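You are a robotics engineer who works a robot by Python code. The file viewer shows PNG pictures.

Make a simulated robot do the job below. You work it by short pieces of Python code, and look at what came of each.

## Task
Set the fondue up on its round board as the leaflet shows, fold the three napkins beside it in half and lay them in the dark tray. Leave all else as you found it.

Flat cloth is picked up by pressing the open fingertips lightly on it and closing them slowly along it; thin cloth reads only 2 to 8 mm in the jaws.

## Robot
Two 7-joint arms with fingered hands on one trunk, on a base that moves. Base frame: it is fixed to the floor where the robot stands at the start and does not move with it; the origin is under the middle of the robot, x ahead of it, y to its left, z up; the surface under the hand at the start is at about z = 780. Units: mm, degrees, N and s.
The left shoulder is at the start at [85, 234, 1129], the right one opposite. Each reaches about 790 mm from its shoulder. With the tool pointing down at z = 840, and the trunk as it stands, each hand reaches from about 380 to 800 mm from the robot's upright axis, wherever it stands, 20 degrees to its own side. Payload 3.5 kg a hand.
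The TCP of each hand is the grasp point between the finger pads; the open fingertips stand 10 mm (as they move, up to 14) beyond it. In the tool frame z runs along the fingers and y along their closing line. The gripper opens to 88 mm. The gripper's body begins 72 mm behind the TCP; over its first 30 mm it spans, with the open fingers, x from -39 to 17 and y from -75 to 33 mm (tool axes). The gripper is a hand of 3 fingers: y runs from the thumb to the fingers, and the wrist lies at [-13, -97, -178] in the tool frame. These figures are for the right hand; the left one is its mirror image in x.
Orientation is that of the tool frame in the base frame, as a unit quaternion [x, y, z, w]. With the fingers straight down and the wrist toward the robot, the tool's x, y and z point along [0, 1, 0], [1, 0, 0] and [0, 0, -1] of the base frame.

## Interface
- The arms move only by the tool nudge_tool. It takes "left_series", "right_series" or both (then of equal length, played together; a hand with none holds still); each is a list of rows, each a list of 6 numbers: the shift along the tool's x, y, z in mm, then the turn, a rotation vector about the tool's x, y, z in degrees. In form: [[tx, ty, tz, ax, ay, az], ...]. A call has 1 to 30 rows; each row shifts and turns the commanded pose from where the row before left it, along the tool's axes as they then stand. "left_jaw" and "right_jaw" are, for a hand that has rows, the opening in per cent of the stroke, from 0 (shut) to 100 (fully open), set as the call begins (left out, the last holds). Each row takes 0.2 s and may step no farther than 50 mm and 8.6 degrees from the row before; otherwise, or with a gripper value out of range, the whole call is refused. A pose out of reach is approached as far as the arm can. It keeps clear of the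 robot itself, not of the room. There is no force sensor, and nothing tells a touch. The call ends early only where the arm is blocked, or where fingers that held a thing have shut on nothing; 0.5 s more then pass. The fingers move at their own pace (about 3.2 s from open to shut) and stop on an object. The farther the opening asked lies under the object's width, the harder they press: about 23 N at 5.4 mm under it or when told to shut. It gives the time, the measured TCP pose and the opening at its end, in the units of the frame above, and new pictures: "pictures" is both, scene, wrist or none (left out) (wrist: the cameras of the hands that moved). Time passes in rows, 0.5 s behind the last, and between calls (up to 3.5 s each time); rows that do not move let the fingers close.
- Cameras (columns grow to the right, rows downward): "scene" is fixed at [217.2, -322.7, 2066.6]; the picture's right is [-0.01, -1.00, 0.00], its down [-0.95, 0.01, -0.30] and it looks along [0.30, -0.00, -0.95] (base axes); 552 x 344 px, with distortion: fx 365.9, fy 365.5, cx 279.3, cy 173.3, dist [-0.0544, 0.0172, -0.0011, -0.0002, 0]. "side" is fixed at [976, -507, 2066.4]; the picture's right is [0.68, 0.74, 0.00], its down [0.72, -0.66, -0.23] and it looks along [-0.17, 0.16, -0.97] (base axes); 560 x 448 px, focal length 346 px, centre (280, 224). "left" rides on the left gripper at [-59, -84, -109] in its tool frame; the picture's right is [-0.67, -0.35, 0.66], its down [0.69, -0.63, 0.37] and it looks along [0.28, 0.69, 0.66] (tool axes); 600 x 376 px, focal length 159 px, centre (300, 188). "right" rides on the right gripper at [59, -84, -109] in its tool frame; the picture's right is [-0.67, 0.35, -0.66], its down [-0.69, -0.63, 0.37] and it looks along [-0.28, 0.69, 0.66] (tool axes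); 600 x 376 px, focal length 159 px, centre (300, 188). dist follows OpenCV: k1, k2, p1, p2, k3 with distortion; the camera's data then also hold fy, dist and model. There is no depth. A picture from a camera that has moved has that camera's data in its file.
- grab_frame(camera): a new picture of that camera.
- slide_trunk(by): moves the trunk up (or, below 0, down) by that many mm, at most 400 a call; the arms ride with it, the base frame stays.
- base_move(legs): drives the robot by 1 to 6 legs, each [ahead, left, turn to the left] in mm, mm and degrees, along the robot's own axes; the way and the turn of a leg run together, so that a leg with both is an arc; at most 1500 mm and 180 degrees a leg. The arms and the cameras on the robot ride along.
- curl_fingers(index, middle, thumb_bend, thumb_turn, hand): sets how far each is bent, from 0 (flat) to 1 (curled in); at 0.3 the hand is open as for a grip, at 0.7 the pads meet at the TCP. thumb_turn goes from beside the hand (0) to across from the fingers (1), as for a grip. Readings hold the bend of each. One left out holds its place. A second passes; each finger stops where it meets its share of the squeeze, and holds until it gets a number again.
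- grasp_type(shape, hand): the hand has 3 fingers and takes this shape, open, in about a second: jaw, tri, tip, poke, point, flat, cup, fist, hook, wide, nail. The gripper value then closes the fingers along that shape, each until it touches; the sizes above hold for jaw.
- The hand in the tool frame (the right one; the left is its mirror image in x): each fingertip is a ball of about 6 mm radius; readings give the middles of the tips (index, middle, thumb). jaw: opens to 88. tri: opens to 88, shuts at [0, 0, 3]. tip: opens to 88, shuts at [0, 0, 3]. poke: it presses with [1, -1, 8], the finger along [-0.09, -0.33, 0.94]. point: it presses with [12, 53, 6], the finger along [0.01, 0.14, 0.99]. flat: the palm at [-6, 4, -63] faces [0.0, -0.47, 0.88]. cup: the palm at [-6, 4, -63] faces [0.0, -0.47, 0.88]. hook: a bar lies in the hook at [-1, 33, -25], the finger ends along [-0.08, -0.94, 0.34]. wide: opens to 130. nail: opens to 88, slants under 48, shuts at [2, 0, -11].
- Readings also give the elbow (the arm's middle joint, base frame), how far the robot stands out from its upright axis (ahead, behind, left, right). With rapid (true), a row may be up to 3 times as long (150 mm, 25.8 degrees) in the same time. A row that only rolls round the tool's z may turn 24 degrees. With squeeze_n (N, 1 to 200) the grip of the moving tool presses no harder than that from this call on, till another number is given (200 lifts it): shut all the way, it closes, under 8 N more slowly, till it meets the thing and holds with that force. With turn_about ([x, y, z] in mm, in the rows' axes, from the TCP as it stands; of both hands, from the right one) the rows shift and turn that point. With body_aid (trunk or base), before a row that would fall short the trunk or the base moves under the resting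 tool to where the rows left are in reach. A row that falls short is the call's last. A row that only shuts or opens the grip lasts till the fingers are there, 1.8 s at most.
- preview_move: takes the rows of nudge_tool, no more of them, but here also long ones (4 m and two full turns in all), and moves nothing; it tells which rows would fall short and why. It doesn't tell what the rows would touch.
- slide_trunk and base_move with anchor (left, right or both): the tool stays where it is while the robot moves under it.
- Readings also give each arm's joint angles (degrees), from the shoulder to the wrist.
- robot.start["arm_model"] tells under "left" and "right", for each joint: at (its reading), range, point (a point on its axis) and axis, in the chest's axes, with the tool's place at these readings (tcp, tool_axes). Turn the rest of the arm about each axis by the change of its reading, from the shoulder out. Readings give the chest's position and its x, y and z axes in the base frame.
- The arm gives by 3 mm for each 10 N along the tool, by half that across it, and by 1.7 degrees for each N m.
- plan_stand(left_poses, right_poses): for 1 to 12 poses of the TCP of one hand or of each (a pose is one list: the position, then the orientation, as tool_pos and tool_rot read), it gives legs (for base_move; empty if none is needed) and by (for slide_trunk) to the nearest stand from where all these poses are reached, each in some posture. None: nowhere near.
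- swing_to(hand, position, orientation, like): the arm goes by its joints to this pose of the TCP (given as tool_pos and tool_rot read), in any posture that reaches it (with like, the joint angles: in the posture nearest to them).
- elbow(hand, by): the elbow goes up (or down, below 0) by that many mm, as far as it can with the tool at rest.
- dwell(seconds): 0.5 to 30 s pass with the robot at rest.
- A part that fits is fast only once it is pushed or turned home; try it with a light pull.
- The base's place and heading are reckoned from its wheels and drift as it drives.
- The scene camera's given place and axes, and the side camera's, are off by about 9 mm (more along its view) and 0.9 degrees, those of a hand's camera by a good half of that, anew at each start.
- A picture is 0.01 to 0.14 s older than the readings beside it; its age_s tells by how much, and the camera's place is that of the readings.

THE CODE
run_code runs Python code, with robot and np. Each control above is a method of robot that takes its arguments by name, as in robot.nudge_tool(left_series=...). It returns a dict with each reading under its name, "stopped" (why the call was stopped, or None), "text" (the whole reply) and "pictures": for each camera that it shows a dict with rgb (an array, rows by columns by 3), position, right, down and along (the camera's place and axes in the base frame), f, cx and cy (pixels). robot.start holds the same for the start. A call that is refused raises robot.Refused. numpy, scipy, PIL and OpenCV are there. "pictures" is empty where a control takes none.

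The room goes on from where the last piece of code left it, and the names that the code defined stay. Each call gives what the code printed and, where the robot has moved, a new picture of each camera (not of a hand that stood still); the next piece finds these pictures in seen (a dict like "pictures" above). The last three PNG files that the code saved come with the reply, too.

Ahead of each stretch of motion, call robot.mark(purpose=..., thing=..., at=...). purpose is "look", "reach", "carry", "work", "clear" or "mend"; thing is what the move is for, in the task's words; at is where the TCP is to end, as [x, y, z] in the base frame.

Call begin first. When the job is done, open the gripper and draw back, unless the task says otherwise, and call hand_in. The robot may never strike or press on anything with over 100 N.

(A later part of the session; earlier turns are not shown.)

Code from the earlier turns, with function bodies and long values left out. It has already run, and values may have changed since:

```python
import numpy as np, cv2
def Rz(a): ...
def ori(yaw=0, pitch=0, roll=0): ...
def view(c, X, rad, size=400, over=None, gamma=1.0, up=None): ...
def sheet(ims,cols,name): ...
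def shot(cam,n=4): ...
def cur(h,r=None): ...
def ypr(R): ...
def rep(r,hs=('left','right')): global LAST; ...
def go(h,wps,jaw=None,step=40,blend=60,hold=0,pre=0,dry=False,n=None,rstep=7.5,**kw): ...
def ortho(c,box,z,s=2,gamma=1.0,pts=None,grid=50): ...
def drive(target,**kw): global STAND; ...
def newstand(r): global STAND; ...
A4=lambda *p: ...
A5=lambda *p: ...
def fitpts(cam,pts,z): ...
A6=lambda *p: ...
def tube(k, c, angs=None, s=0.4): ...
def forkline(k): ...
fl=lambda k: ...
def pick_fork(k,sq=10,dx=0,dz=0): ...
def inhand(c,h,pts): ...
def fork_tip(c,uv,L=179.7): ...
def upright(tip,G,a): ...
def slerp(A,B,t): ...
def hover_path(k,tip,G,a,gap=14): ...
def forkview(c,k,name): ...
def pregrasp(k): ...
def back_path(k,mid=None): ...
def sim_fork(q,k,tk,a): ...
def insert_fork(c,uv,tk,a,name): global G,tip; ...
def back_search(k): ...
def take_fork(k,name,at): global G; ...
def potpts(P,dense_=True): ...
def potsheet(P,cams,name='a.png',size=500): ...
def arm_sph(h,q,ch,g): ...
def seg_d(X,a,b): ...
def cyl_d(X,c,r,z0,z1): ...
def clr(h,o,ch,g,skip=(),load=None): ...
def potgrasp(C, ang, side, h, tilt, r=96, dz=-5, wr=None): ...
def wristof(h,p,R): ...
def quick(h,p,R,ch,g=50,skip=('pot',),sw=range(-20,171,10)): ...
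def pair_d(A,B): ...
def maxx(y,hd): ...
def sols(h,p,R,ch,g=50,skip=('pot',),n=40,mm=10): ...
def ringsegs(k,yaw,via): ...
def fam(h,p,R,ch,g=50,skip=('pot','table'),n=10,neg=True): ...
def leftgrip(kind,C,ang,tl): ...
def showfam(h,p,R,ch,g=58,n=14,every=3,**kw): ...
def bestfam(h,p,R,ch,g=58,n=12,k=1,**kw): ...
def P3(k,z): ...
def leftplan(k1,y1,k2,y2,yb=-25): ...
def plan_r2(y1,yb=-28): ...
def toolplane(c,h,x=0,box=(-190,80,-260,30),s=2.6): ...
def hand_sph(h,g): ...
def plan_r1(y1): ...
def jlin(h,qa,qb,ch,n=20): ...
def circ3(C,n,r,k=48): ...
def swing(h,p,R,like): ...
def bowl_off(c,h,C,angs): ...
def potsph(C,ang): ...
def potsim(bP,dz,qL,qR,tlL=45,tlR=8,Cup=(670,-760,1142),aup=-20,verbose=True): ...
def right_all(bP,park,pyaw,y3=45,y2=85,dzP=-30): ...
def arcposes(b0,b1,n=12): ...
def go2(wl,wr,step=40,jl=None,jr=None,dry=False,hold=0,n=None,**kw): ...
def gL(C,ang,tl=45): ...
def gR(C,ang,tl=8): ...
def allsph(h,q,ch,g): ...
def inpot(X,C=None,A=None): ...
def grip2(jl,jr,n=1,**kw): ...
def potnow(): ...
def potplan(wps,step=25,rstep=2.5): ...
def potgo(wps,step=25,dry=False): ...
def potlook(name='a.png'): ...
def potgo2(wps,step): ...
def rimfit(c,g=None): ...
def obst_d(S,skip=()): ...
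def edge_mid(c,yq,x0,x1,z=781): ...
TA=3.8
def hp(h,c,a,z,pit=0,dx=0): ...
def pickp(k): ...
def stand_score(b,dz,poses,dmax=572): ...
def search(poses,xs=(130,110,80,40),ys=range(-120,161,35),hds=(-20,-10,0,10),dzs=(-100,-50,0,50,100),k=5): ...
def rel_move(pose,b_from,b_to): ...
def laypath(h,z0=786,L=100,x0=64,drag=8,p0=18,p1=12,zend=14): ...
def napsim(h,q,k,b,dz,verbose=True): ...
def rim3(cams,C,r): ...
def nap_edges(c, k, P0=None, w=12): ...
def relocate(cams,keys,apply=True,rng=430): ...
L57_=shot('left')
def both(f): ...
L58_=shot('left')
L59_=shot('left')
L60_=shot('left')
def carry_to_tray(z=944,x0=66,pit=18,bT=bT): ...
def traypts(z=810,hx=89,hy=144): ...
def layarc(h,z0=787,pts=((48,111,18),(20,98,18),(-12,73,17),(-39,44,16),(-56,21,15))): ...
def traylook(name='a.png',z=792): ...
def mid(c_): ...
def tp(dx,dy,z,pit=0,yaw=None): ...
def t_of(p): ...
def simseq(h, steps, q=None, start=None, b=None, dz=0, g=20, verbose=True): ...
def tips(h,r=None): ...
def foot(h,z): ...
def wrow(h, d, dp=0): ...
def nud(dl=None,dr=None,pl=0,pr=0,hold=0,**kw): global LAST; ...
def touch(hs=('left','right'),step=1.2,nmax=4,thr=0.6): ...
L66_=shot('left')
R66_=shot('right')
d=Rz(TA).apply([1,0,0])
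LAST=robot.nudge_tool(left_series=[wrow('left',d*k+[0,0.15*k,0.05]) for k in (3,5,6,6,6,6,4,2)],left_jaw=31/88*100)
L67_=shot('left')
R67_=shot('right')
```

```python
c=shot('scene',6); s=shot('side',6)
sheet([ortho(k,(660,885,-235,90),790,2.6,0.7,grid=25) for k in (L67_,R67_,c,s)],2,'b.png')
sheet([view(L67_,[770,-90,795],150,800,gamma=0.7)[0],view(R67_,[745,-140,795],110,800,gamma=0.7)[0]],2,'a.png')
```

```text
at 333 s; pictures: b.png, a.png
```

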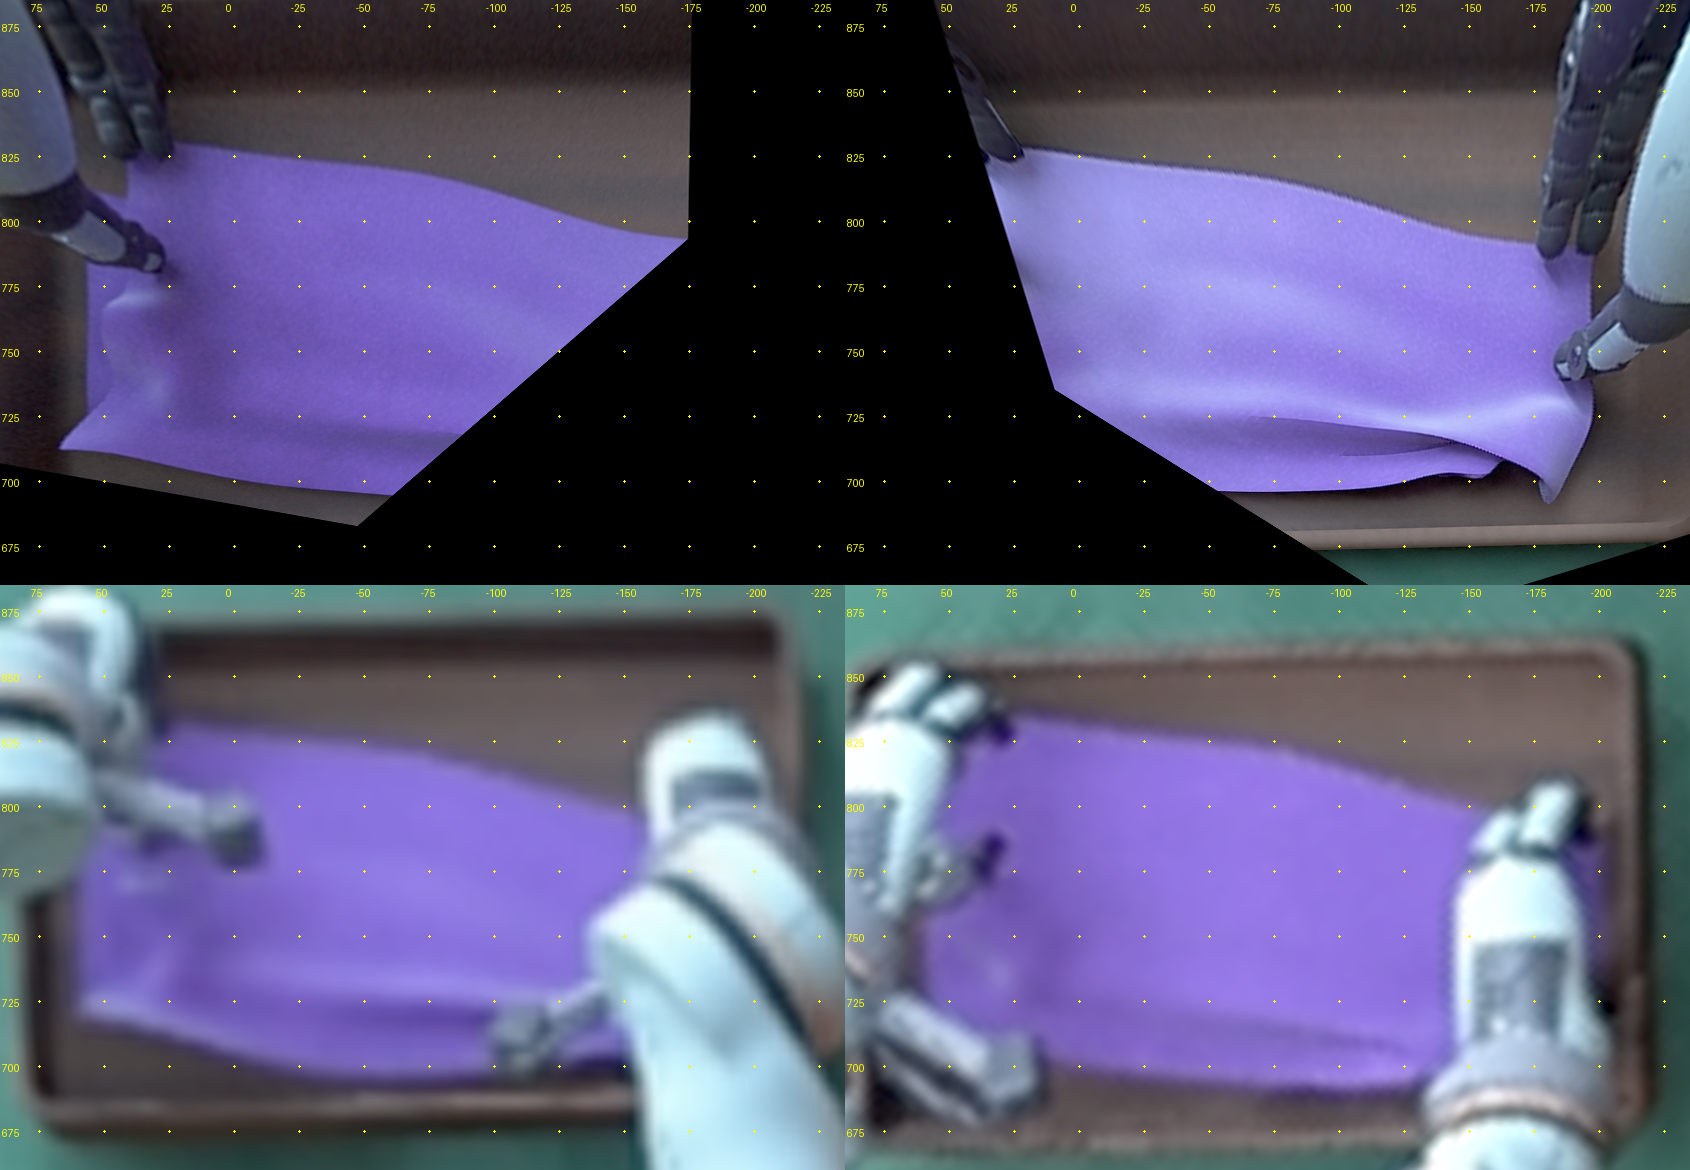

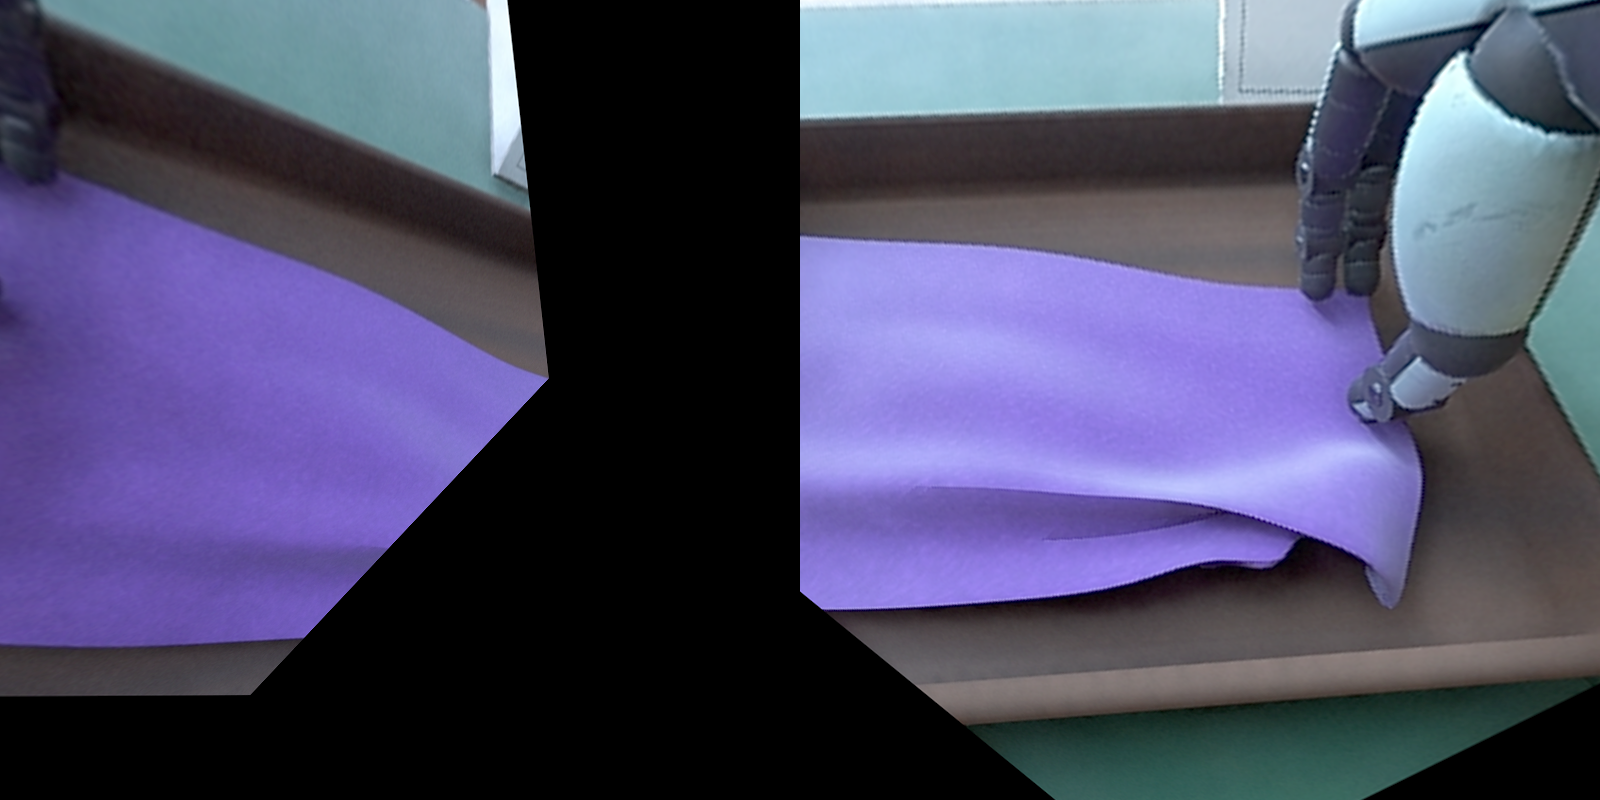

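```python
robot.mark(purpose='mend',thing='purple napkin',at=[809,31,797])
LAST=robot.nudge_tool(left_series=[wrow('left',d*2.5),wrow('left',[0,0,-1.4],4.2)],left_jaw=25/88*100); print(tips('left').round(1),LAST['left_fingertips'],LAST['left_finger_gap'])
r=grip2(0,0,n=5,squeeze_n=7)
L68_=shot('left');R68_=shot('right')
sheet([view(L68_,cur('left')[0],55,700,gamma=0.7)[0],view(R68_,cur('right')[0],55,700,gamma=0.7)[0]],2,'a.png')
```

```text
[[825.4  28.7 792.8]
 [826.7  42.5 793.3]
 [793.2  31.6 795.2]] [[-4.5, 16.6, 3.3], [9.1, 18.8, 2.7], [0.5, -15.4, 1.3]] 24.4
t 335.9 stopped: None
left [808.5  31.7 796.8] ypr [ 3.9 -0.8  0. ] gap 0.0 q [73.6, 13.1, -44.7, 46.8, 44.5, -81.6, 82.3] elbow [527.0, 233.0, 998.0]
right [ 767.  -187.7  796.4] ypr [3.9 3.2 0.1] gap 0.0 q [55.6, 18.8, -14.1, 63.5, 44.9, -73.7, 26.7] elbow [384.0, -246.0, 933.0]
[[-5.2, 1.4, 2.4], [10.4, -1.3, 3.2], [1.1, -5.0, 1.9]] [[6.4, -0.8, 3.0], [-8.5, -1.2, 4.2], [-1.0, -3.4, 3.0]]
at 336 s; pictures: scene, right, left, side, a.png
```

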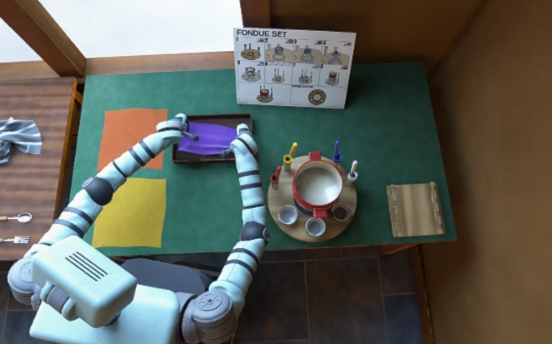

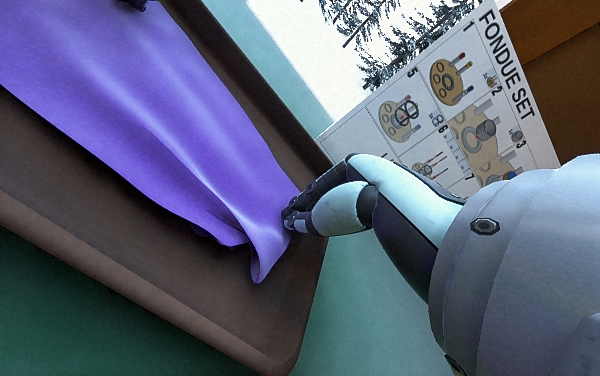

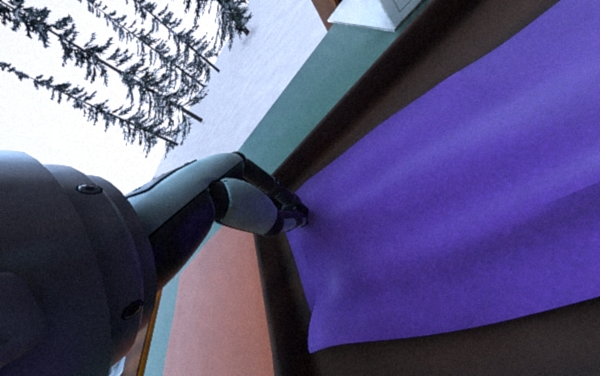

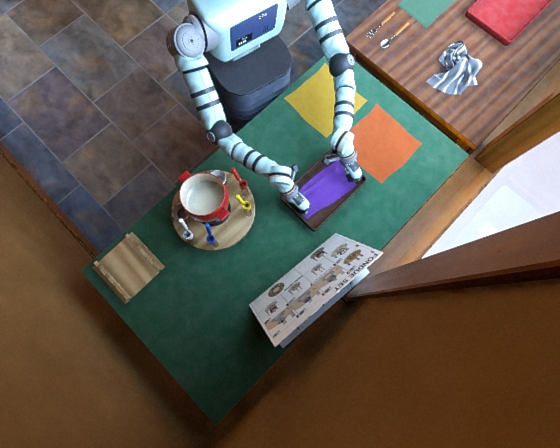

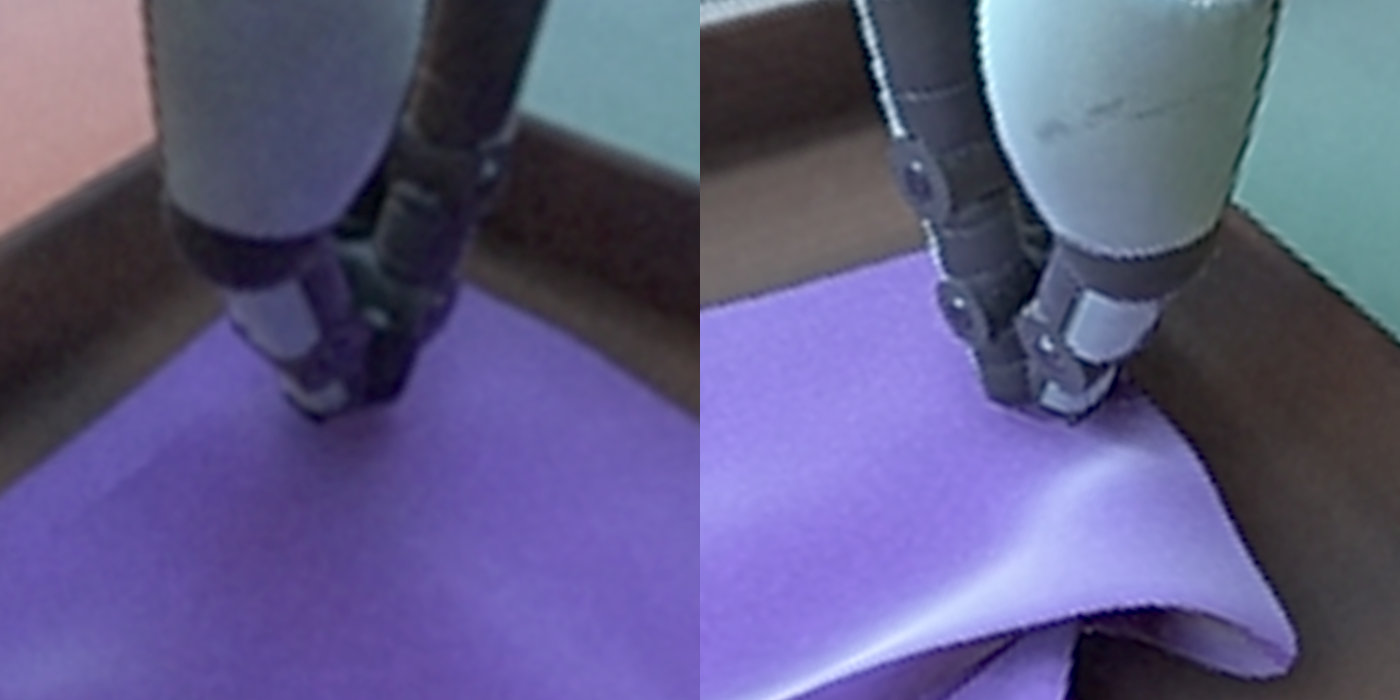

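```python
c=shot('scene',6); s=shot('side',6)
sheet([ortho(k,(660,885,-235,90),789,2.6,0.7,grid=25) for k in (L68_,R68_,c,s)],2,'b.png')
sheet([view(R68_,[770,-140,795],110,800,gamma=0.6)[0],view(R68_,[735,-160,795],50,800,gamma=0.5)[0]],2,'a.png')
for k in (L57_,L58_,L59_,L60_): 
    rd=k['rd']
    for h in('left','right'): print(h,cur(h,rd)[0].round(1),ypr(cur(h,rd)[1]).round(1),rd[h+'_finger_gap'],rd[h+'_fingertips'],tips(h,rd)[:,2].round(1))
```

```text
left [497.9  36.3 849.5] [ 0.6 -0.2 -0. ] 54.8 [[-5.7, 33.7, 2.5], [9.8, 34.8, 3.8], [-0.7, -34.3, 3.0]] [846.9 845.6 846.6]
right [ 499.6 -169.4  850.1] [0.5 0.1 0.2] 53.4 [[5.4, 31.9, 3.7], [-9.6, 31.9, 3.7], [0.0, -32.9, 3.0]] [846.5 846.4 847.1]
left [497.4  34.9 790.7] [0.6 0.6 0. ] 45.8 [[-5.2, 28.5, 3.0], [9.2, 29.6, 3.2], [0.3, -29.8, 1.8]] [788.  787.8 788.6]
right [ 500.6 -172.6  789.6] [ 0.8  0.5 -0.2] 45.8 [[4.0, 29.2, 2.6], [-8.6, 28.8, 3.8], [0.9, -29.6, 2.3]] [787.2 786.1 787. ]
left [497.4  34.4 791. ] [0.6 0.8 0. ] 2.9 [[-3.8, 3.3, 2.3], [8.8, -3.0, 3.3], [0.8, -13.7, 2.2]] [788.7 787.7 788.6]
right [ 500.6 -173.2  790.3] [ 0.8  0.5 -0.2] 0.0 [[5.3, 1.7, 3.1], [-10.9, -0.6, 2.8], [0.6, -11.4, 3.4]] [787.2 787.5 786.8]
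left [508.3  33.6 913.4] [0.4 3.  0.1] 3.2 [[-4.3, 1.2, 2.2], [8.8, -3.0, 3.3], [0.4, -12.0, 1.1]] [911.3 910.  911.7]
right [ 511.1 -171.8  913.1] [ 0.8  3.  -0.2] 0.0 [[5.3, 1.7, 3.1], [-9.7, -1.7, 3.0], [-0.7, -9.7, 3.2]] [910.1 910.1 909.4]
at 336 s; pictures: b.png, a.png
```

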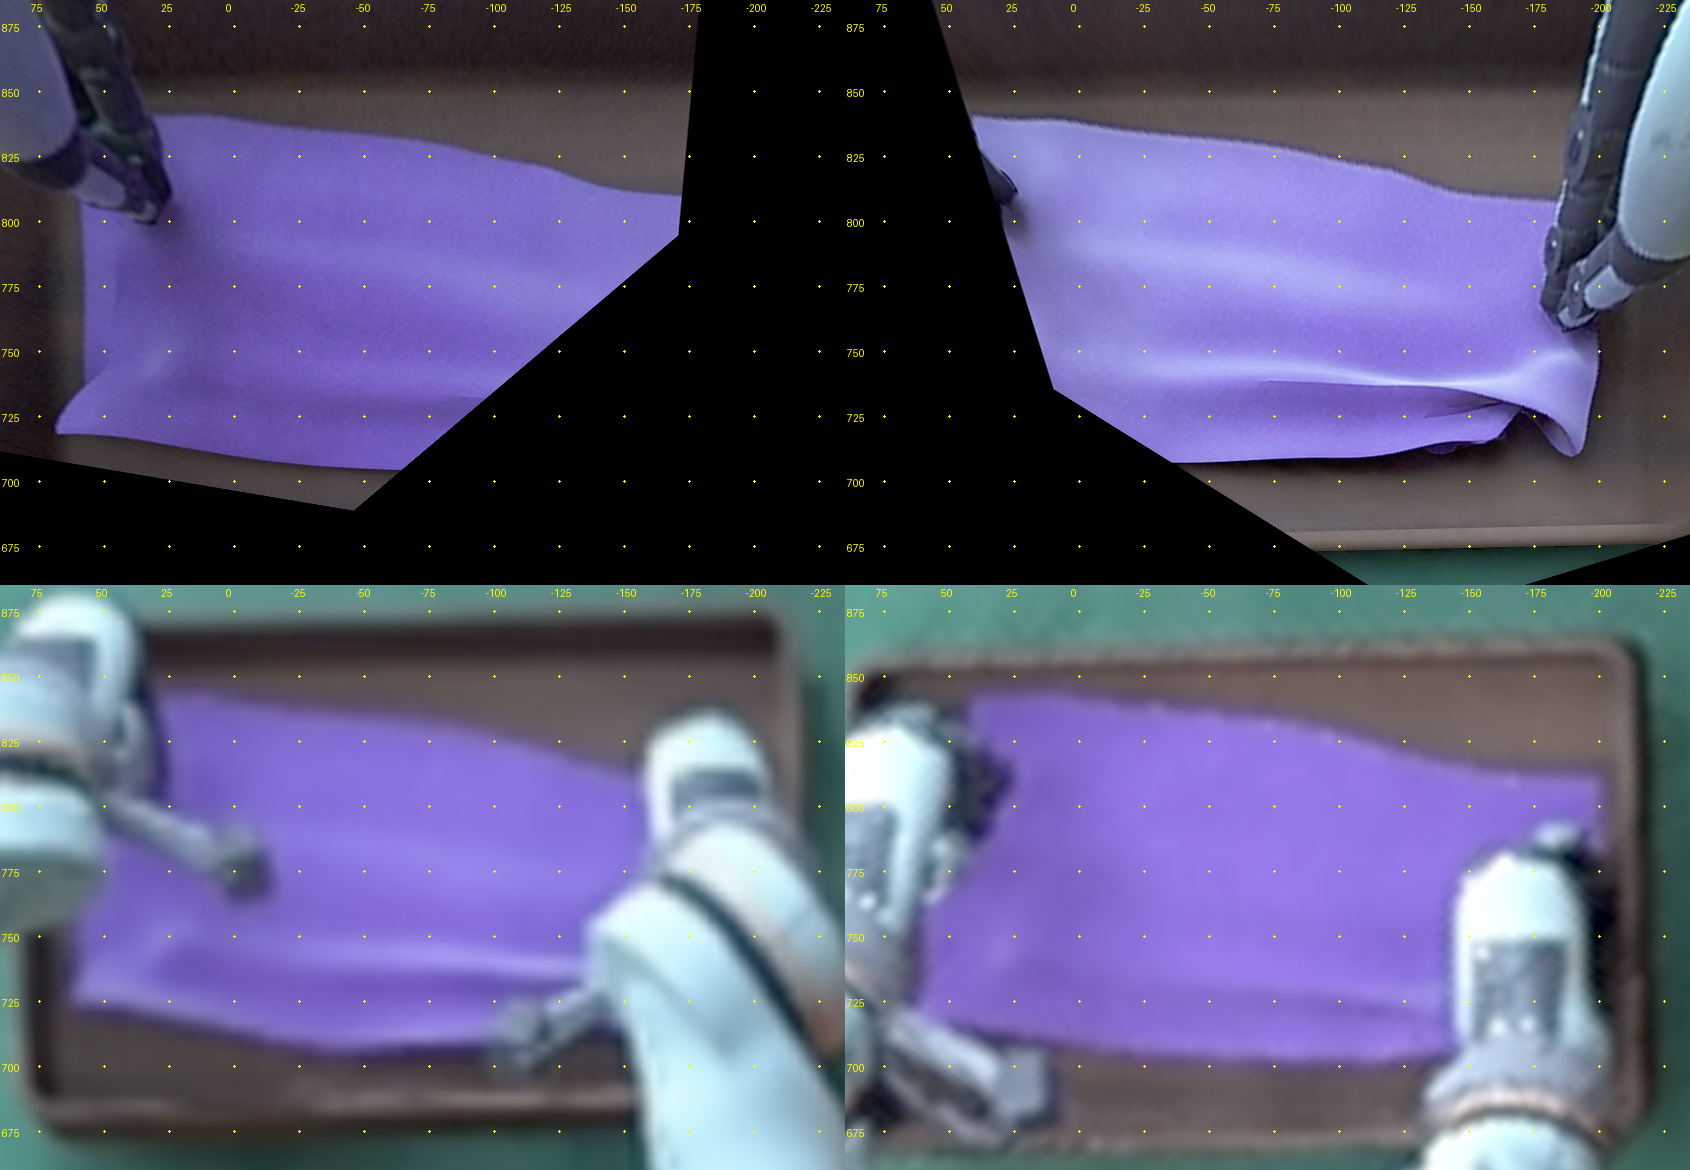

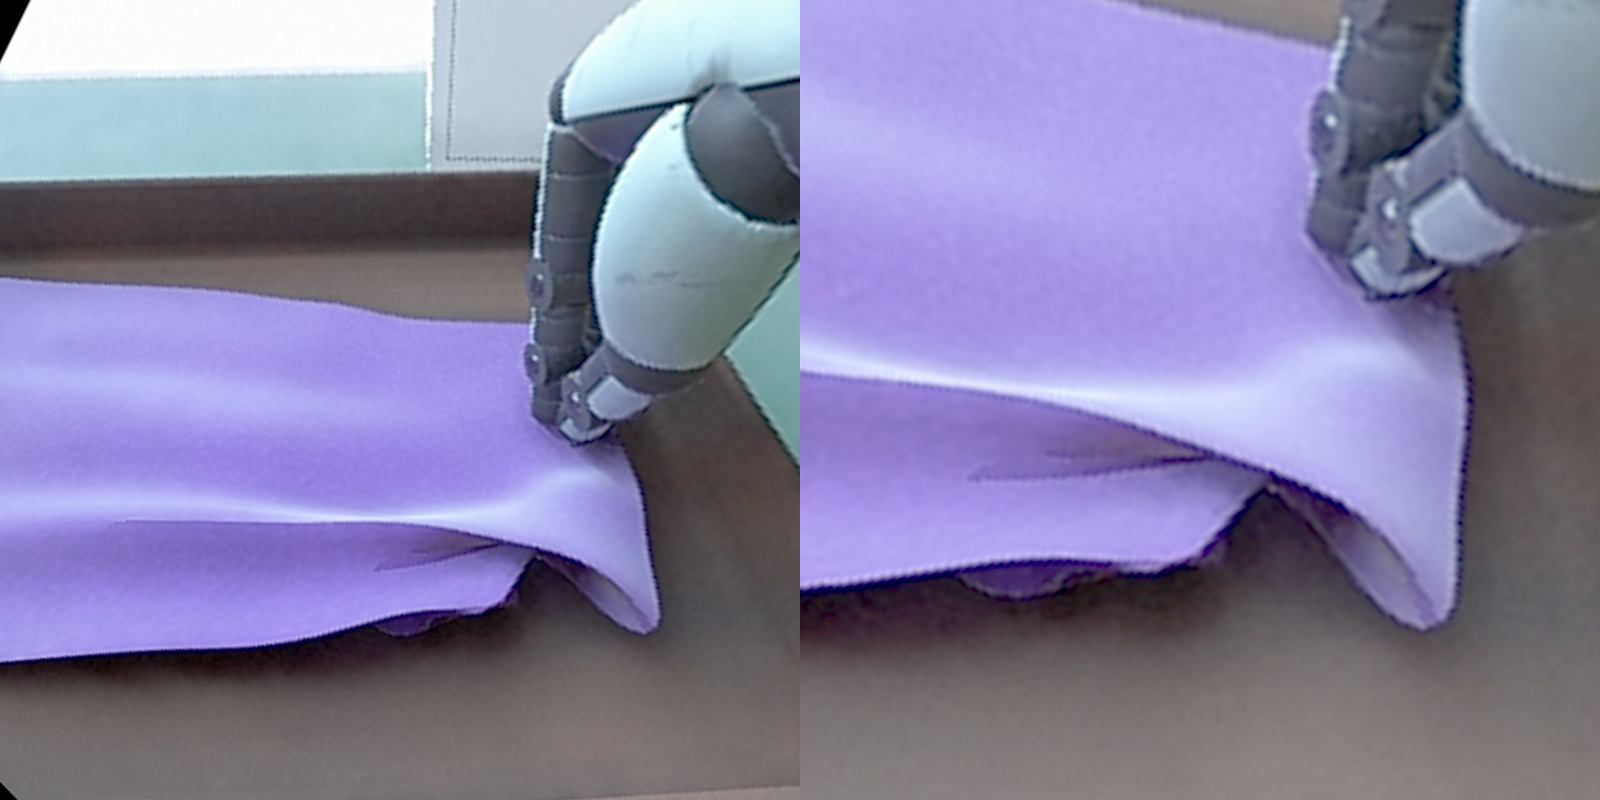

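```python
robot.mark(purpose='mend',thing='purple napkin',at=[779,-187,796])
LAST=robot.nudge_tool(right_series=[wrow('right',[0,0,7])]); 
rows=[wrow('right',d*3+[0,0,0],-0.6)]*4+[[0]*6]*2
LAST=robot.nudge_tool(right_series=rows,right_jaw=40/88*100); rep(LAST,('right',)); print(tips('right').round(1))
R69_=shot('right')
sheet([view(R69_,[780,-185,792],55,700,over=[foot('right',788)],gamma=0.7)[0],ortho(R69_,(720,837,-235,-118),788,6,0.6,grid=10,pts=tips('right'))],2,'a.png')
```

```text
t 338.0 stopped: None
right [ 779.4 -186.9  802.8] ypr [3.9 1.2 0.4] gap 38.3 q [60.2, 18.0, -13.8, 56.8, 46.3, -74.1, 25.3] elbow [401.0, -239.0, 951.0]
[[ 805.3 -179.5  800.1]
 [ 805.2 -194.8  799.2]
 [ 753.2 -188.9  800. ]]
at 338 s; pictures: scene, right, side, a.png
```

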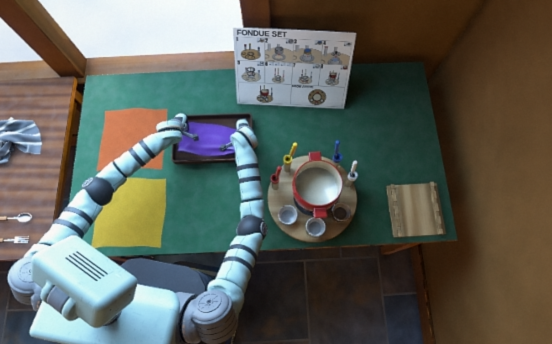

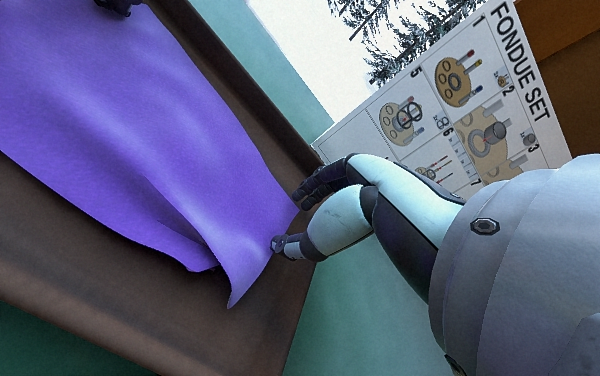

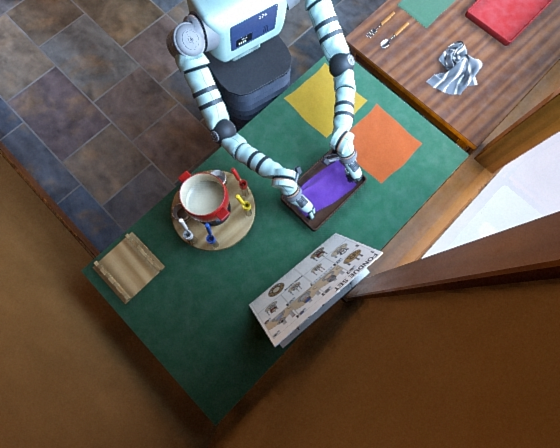

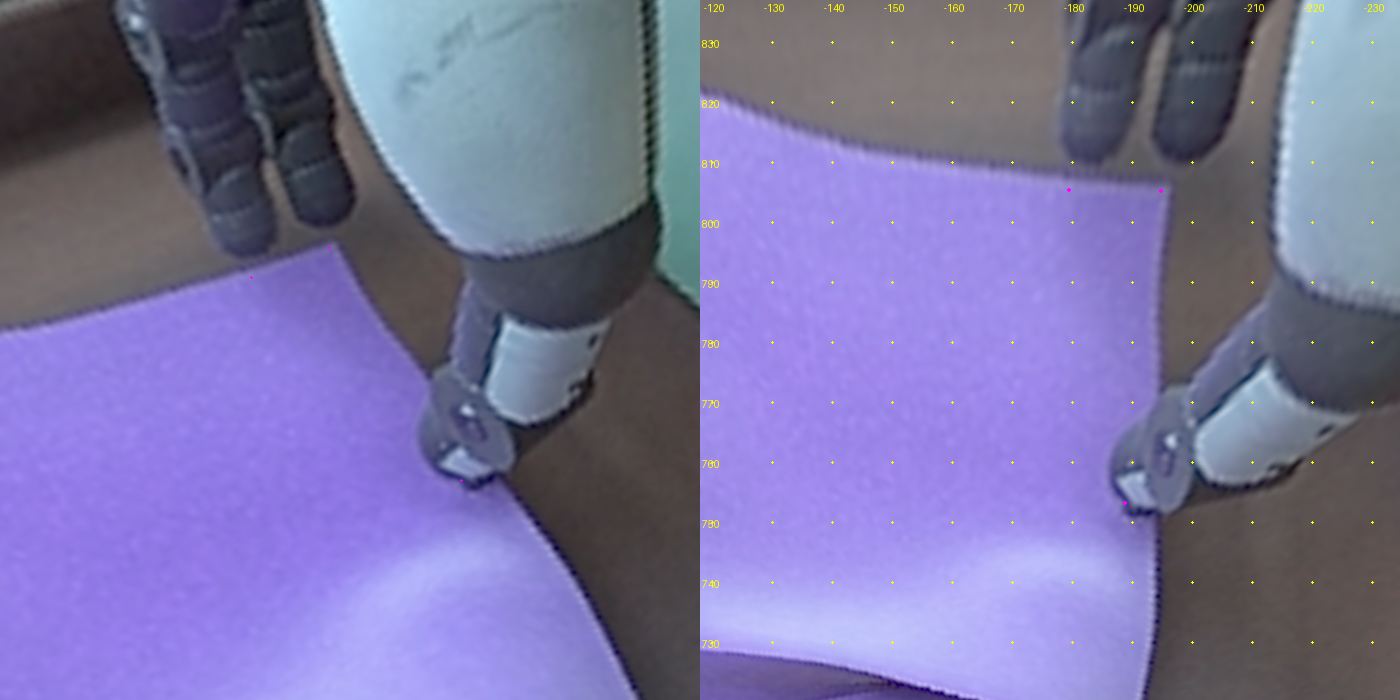

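```python
LAST=robot.nudge_tool(right_series=[wrow('right',[-4.5,5.5,-2.5],-0.5),wrow('right',[0,0,-4]),wrow('right',[0,0,-2.2])]); rep(LAST,('right',)); print(tips('right').round(1))
LAST=robot.nudge_tool(right_series=[[0]*6]*6,right_jaw=0,squeeze_n=7); rep(LAST,('right',)); print(LAST['right_fingertips'])
R70_=shot('right'); L70_=shot('left')
sheet([view(R70_,cur('right')[0],55,700,gamma=0.7)[0],view(R70_,[770,-120,795],130,700,gamma=0.7)[0]],2,'a.png')
```

```text
t 339.0 stopped: None
right [ 774.9 -181.4  795.7] ypr [4.  0.7 0.4] gap 38.9 q [59.4, 17.5, -14.2, 57.3, 45.8, -74.2, 26.0] elbow [399.0, -237.0, 947.0]
[[ 800.8 -174.   792.8]
 [ 800.6 -189.3  791.9]
 [ 748.7 -183.4  793.2]]
t 342.2 stopped: None
right [ 775.3 -180.8  796.5] ypr [4.  0.7 0.5] gap 0.0 q [59.5, 17.5, -14.1, 57.2, 45.9, -74.2, 26.0] elbow [399.0, -237.0, 948.0]
[[4.1, 1.3, 3.6], [-10.1, 0.9, 4.5], [-1.0, -10.5, 4.3]]
at 342 s; pictures: scene, right, side, a.png
```

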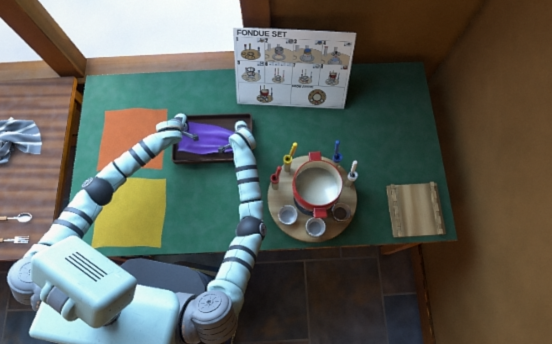

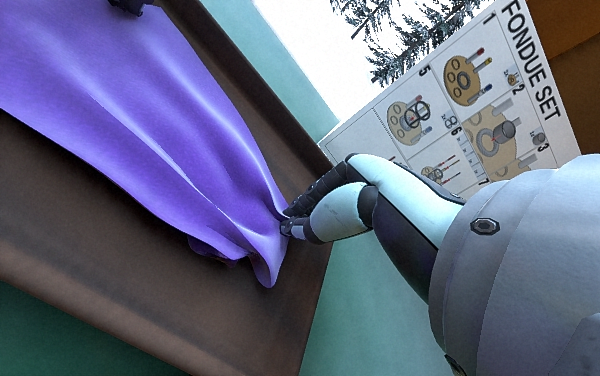

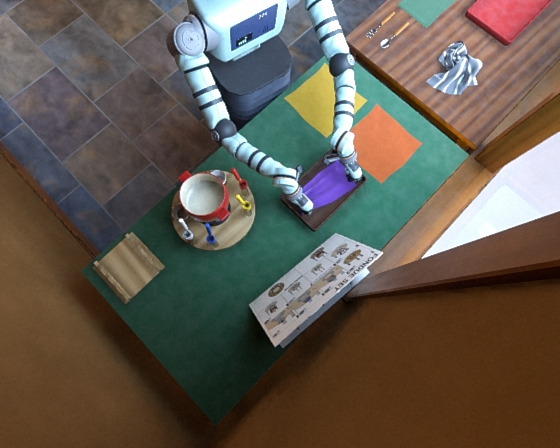

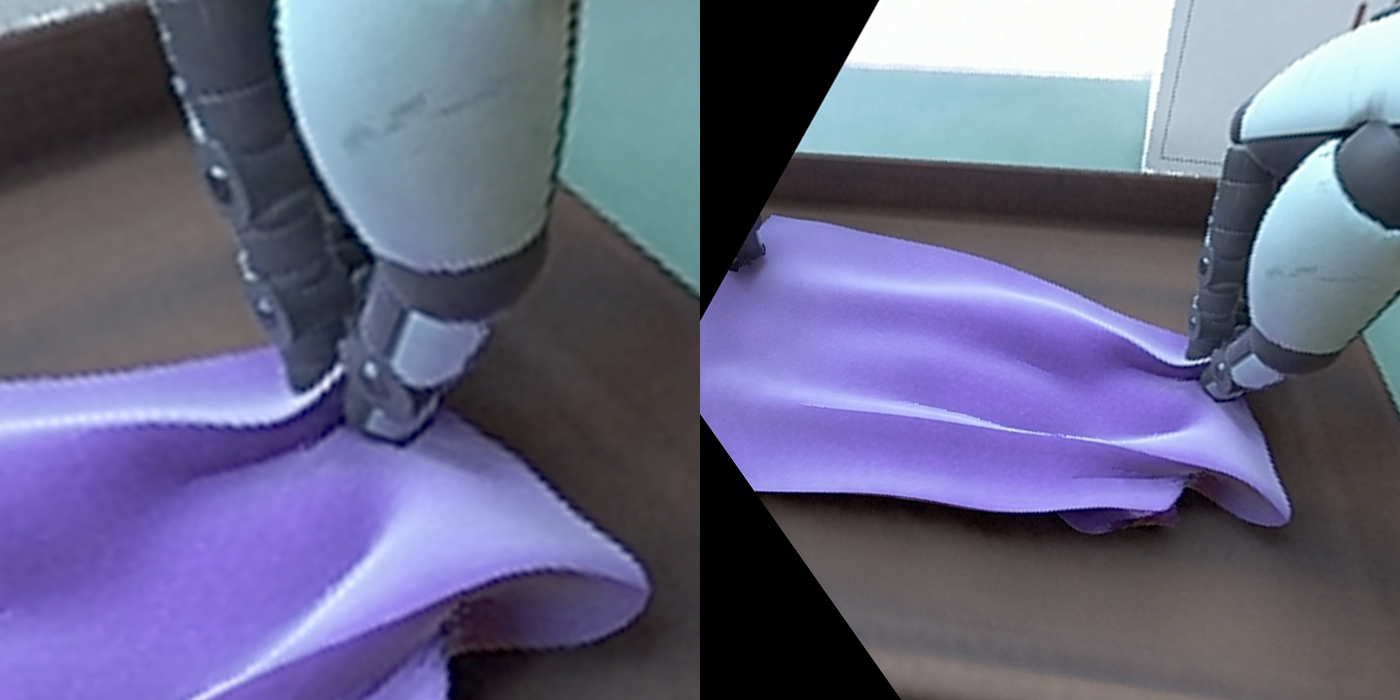

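```python
robot.mark(purpose='mend',thing='purple napkin',at=[715,-160,850])
r=go('right',[(np.array([765,-174,828.]),ori(4,2)),(np.array([715,-160,850.]),ori(4,3))],step=18,hold=1)
l,r_,c,s=traylook(z=788); L71_,R71_,C71_,S71_=l,r_,c,s
```

```text
t 344.1 stopped: None
right [ 714.5 -160.5  847. ] ypr [ 3.7  2.8 -0.3] gap 0.0 q [49.4, 18.1, -12.0, 86.7, 48.4, -95.4, 40.6] elbow [360.0, -247.0, 908.0]
at 344 s; pictures: scene, right, side, a.png, b.png
```

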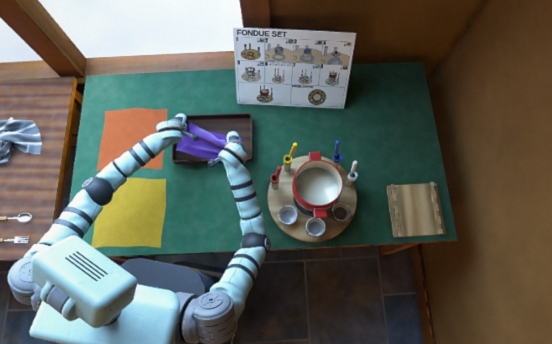

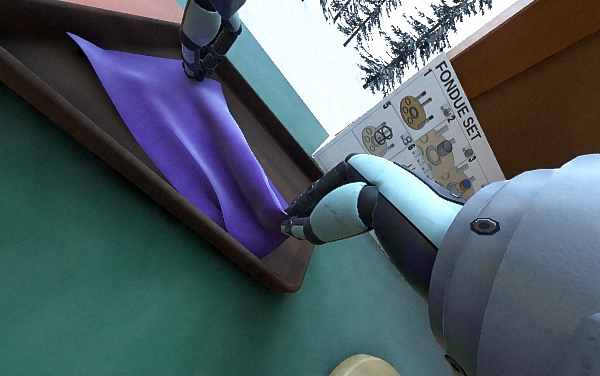

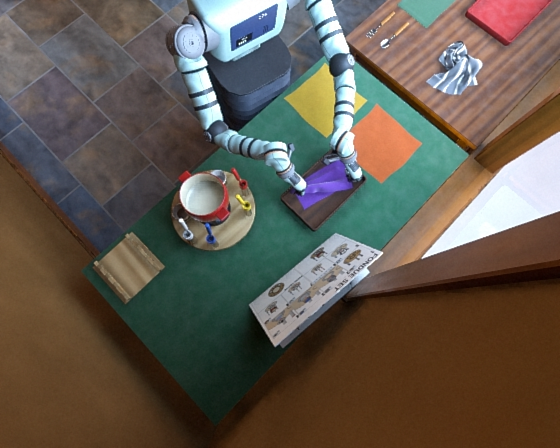

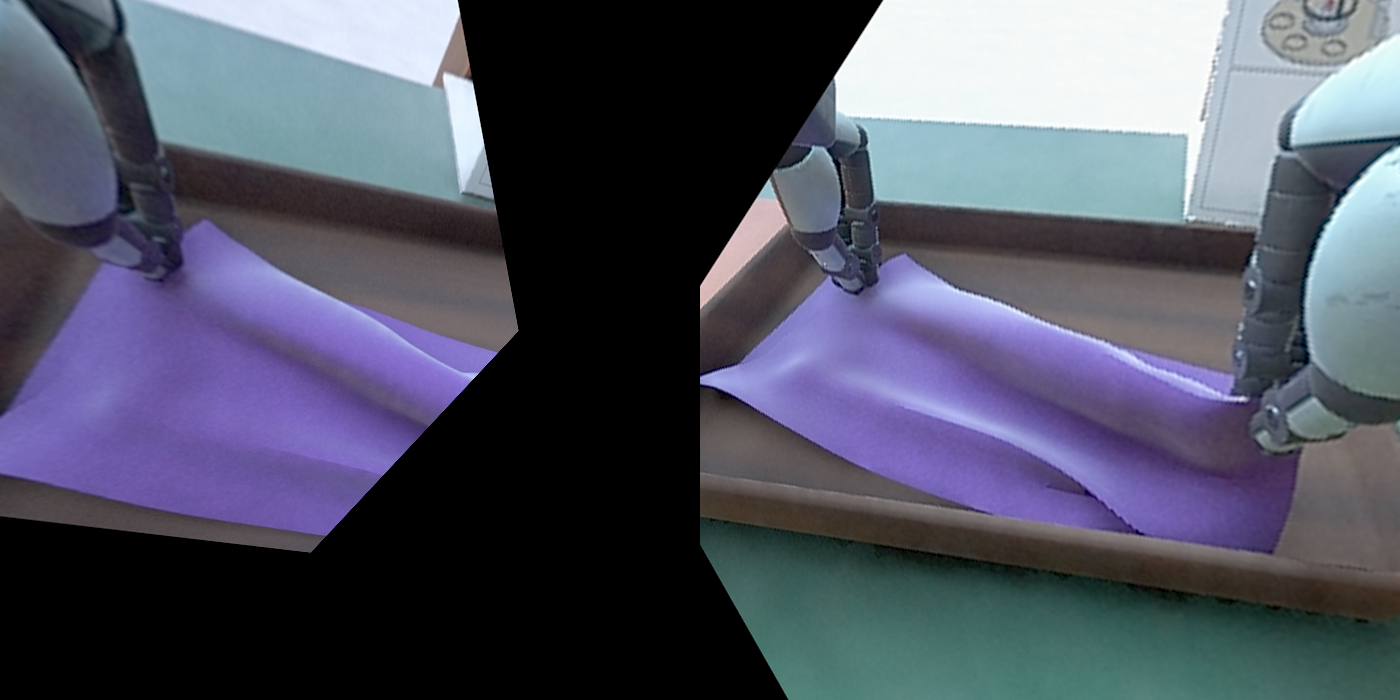

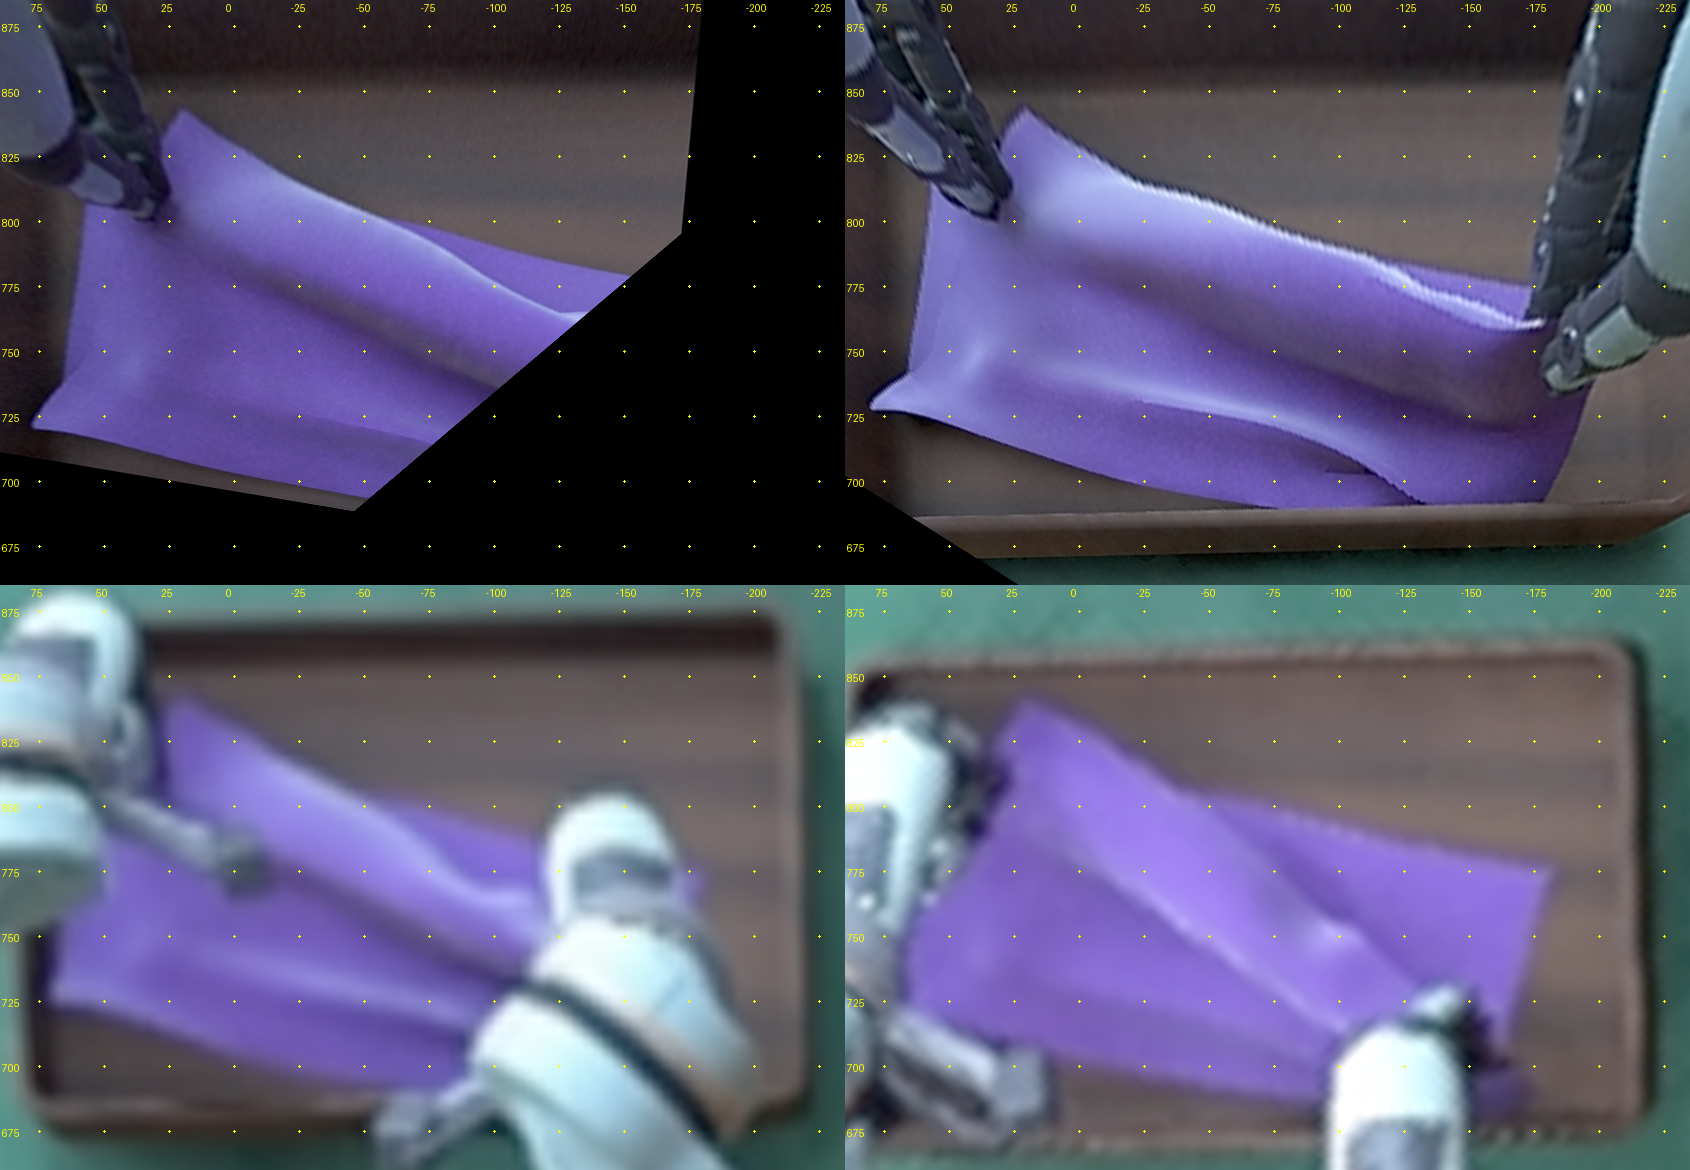

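```python
sheet([ortho(k,(700,865,-70,90),788,5,0.6,grid=10,pts=tips('left')) for k in (L71_,R71_)],2,'a.png')
sheet([view(L71_,[815,10,792],60,800,gamma=0.6)[0],view(R71_,[815,10,792],60,800,gamma=0.6)[0]],2,'b.png')
```

```text
at 344 s; pictures: a.png, b.png
```

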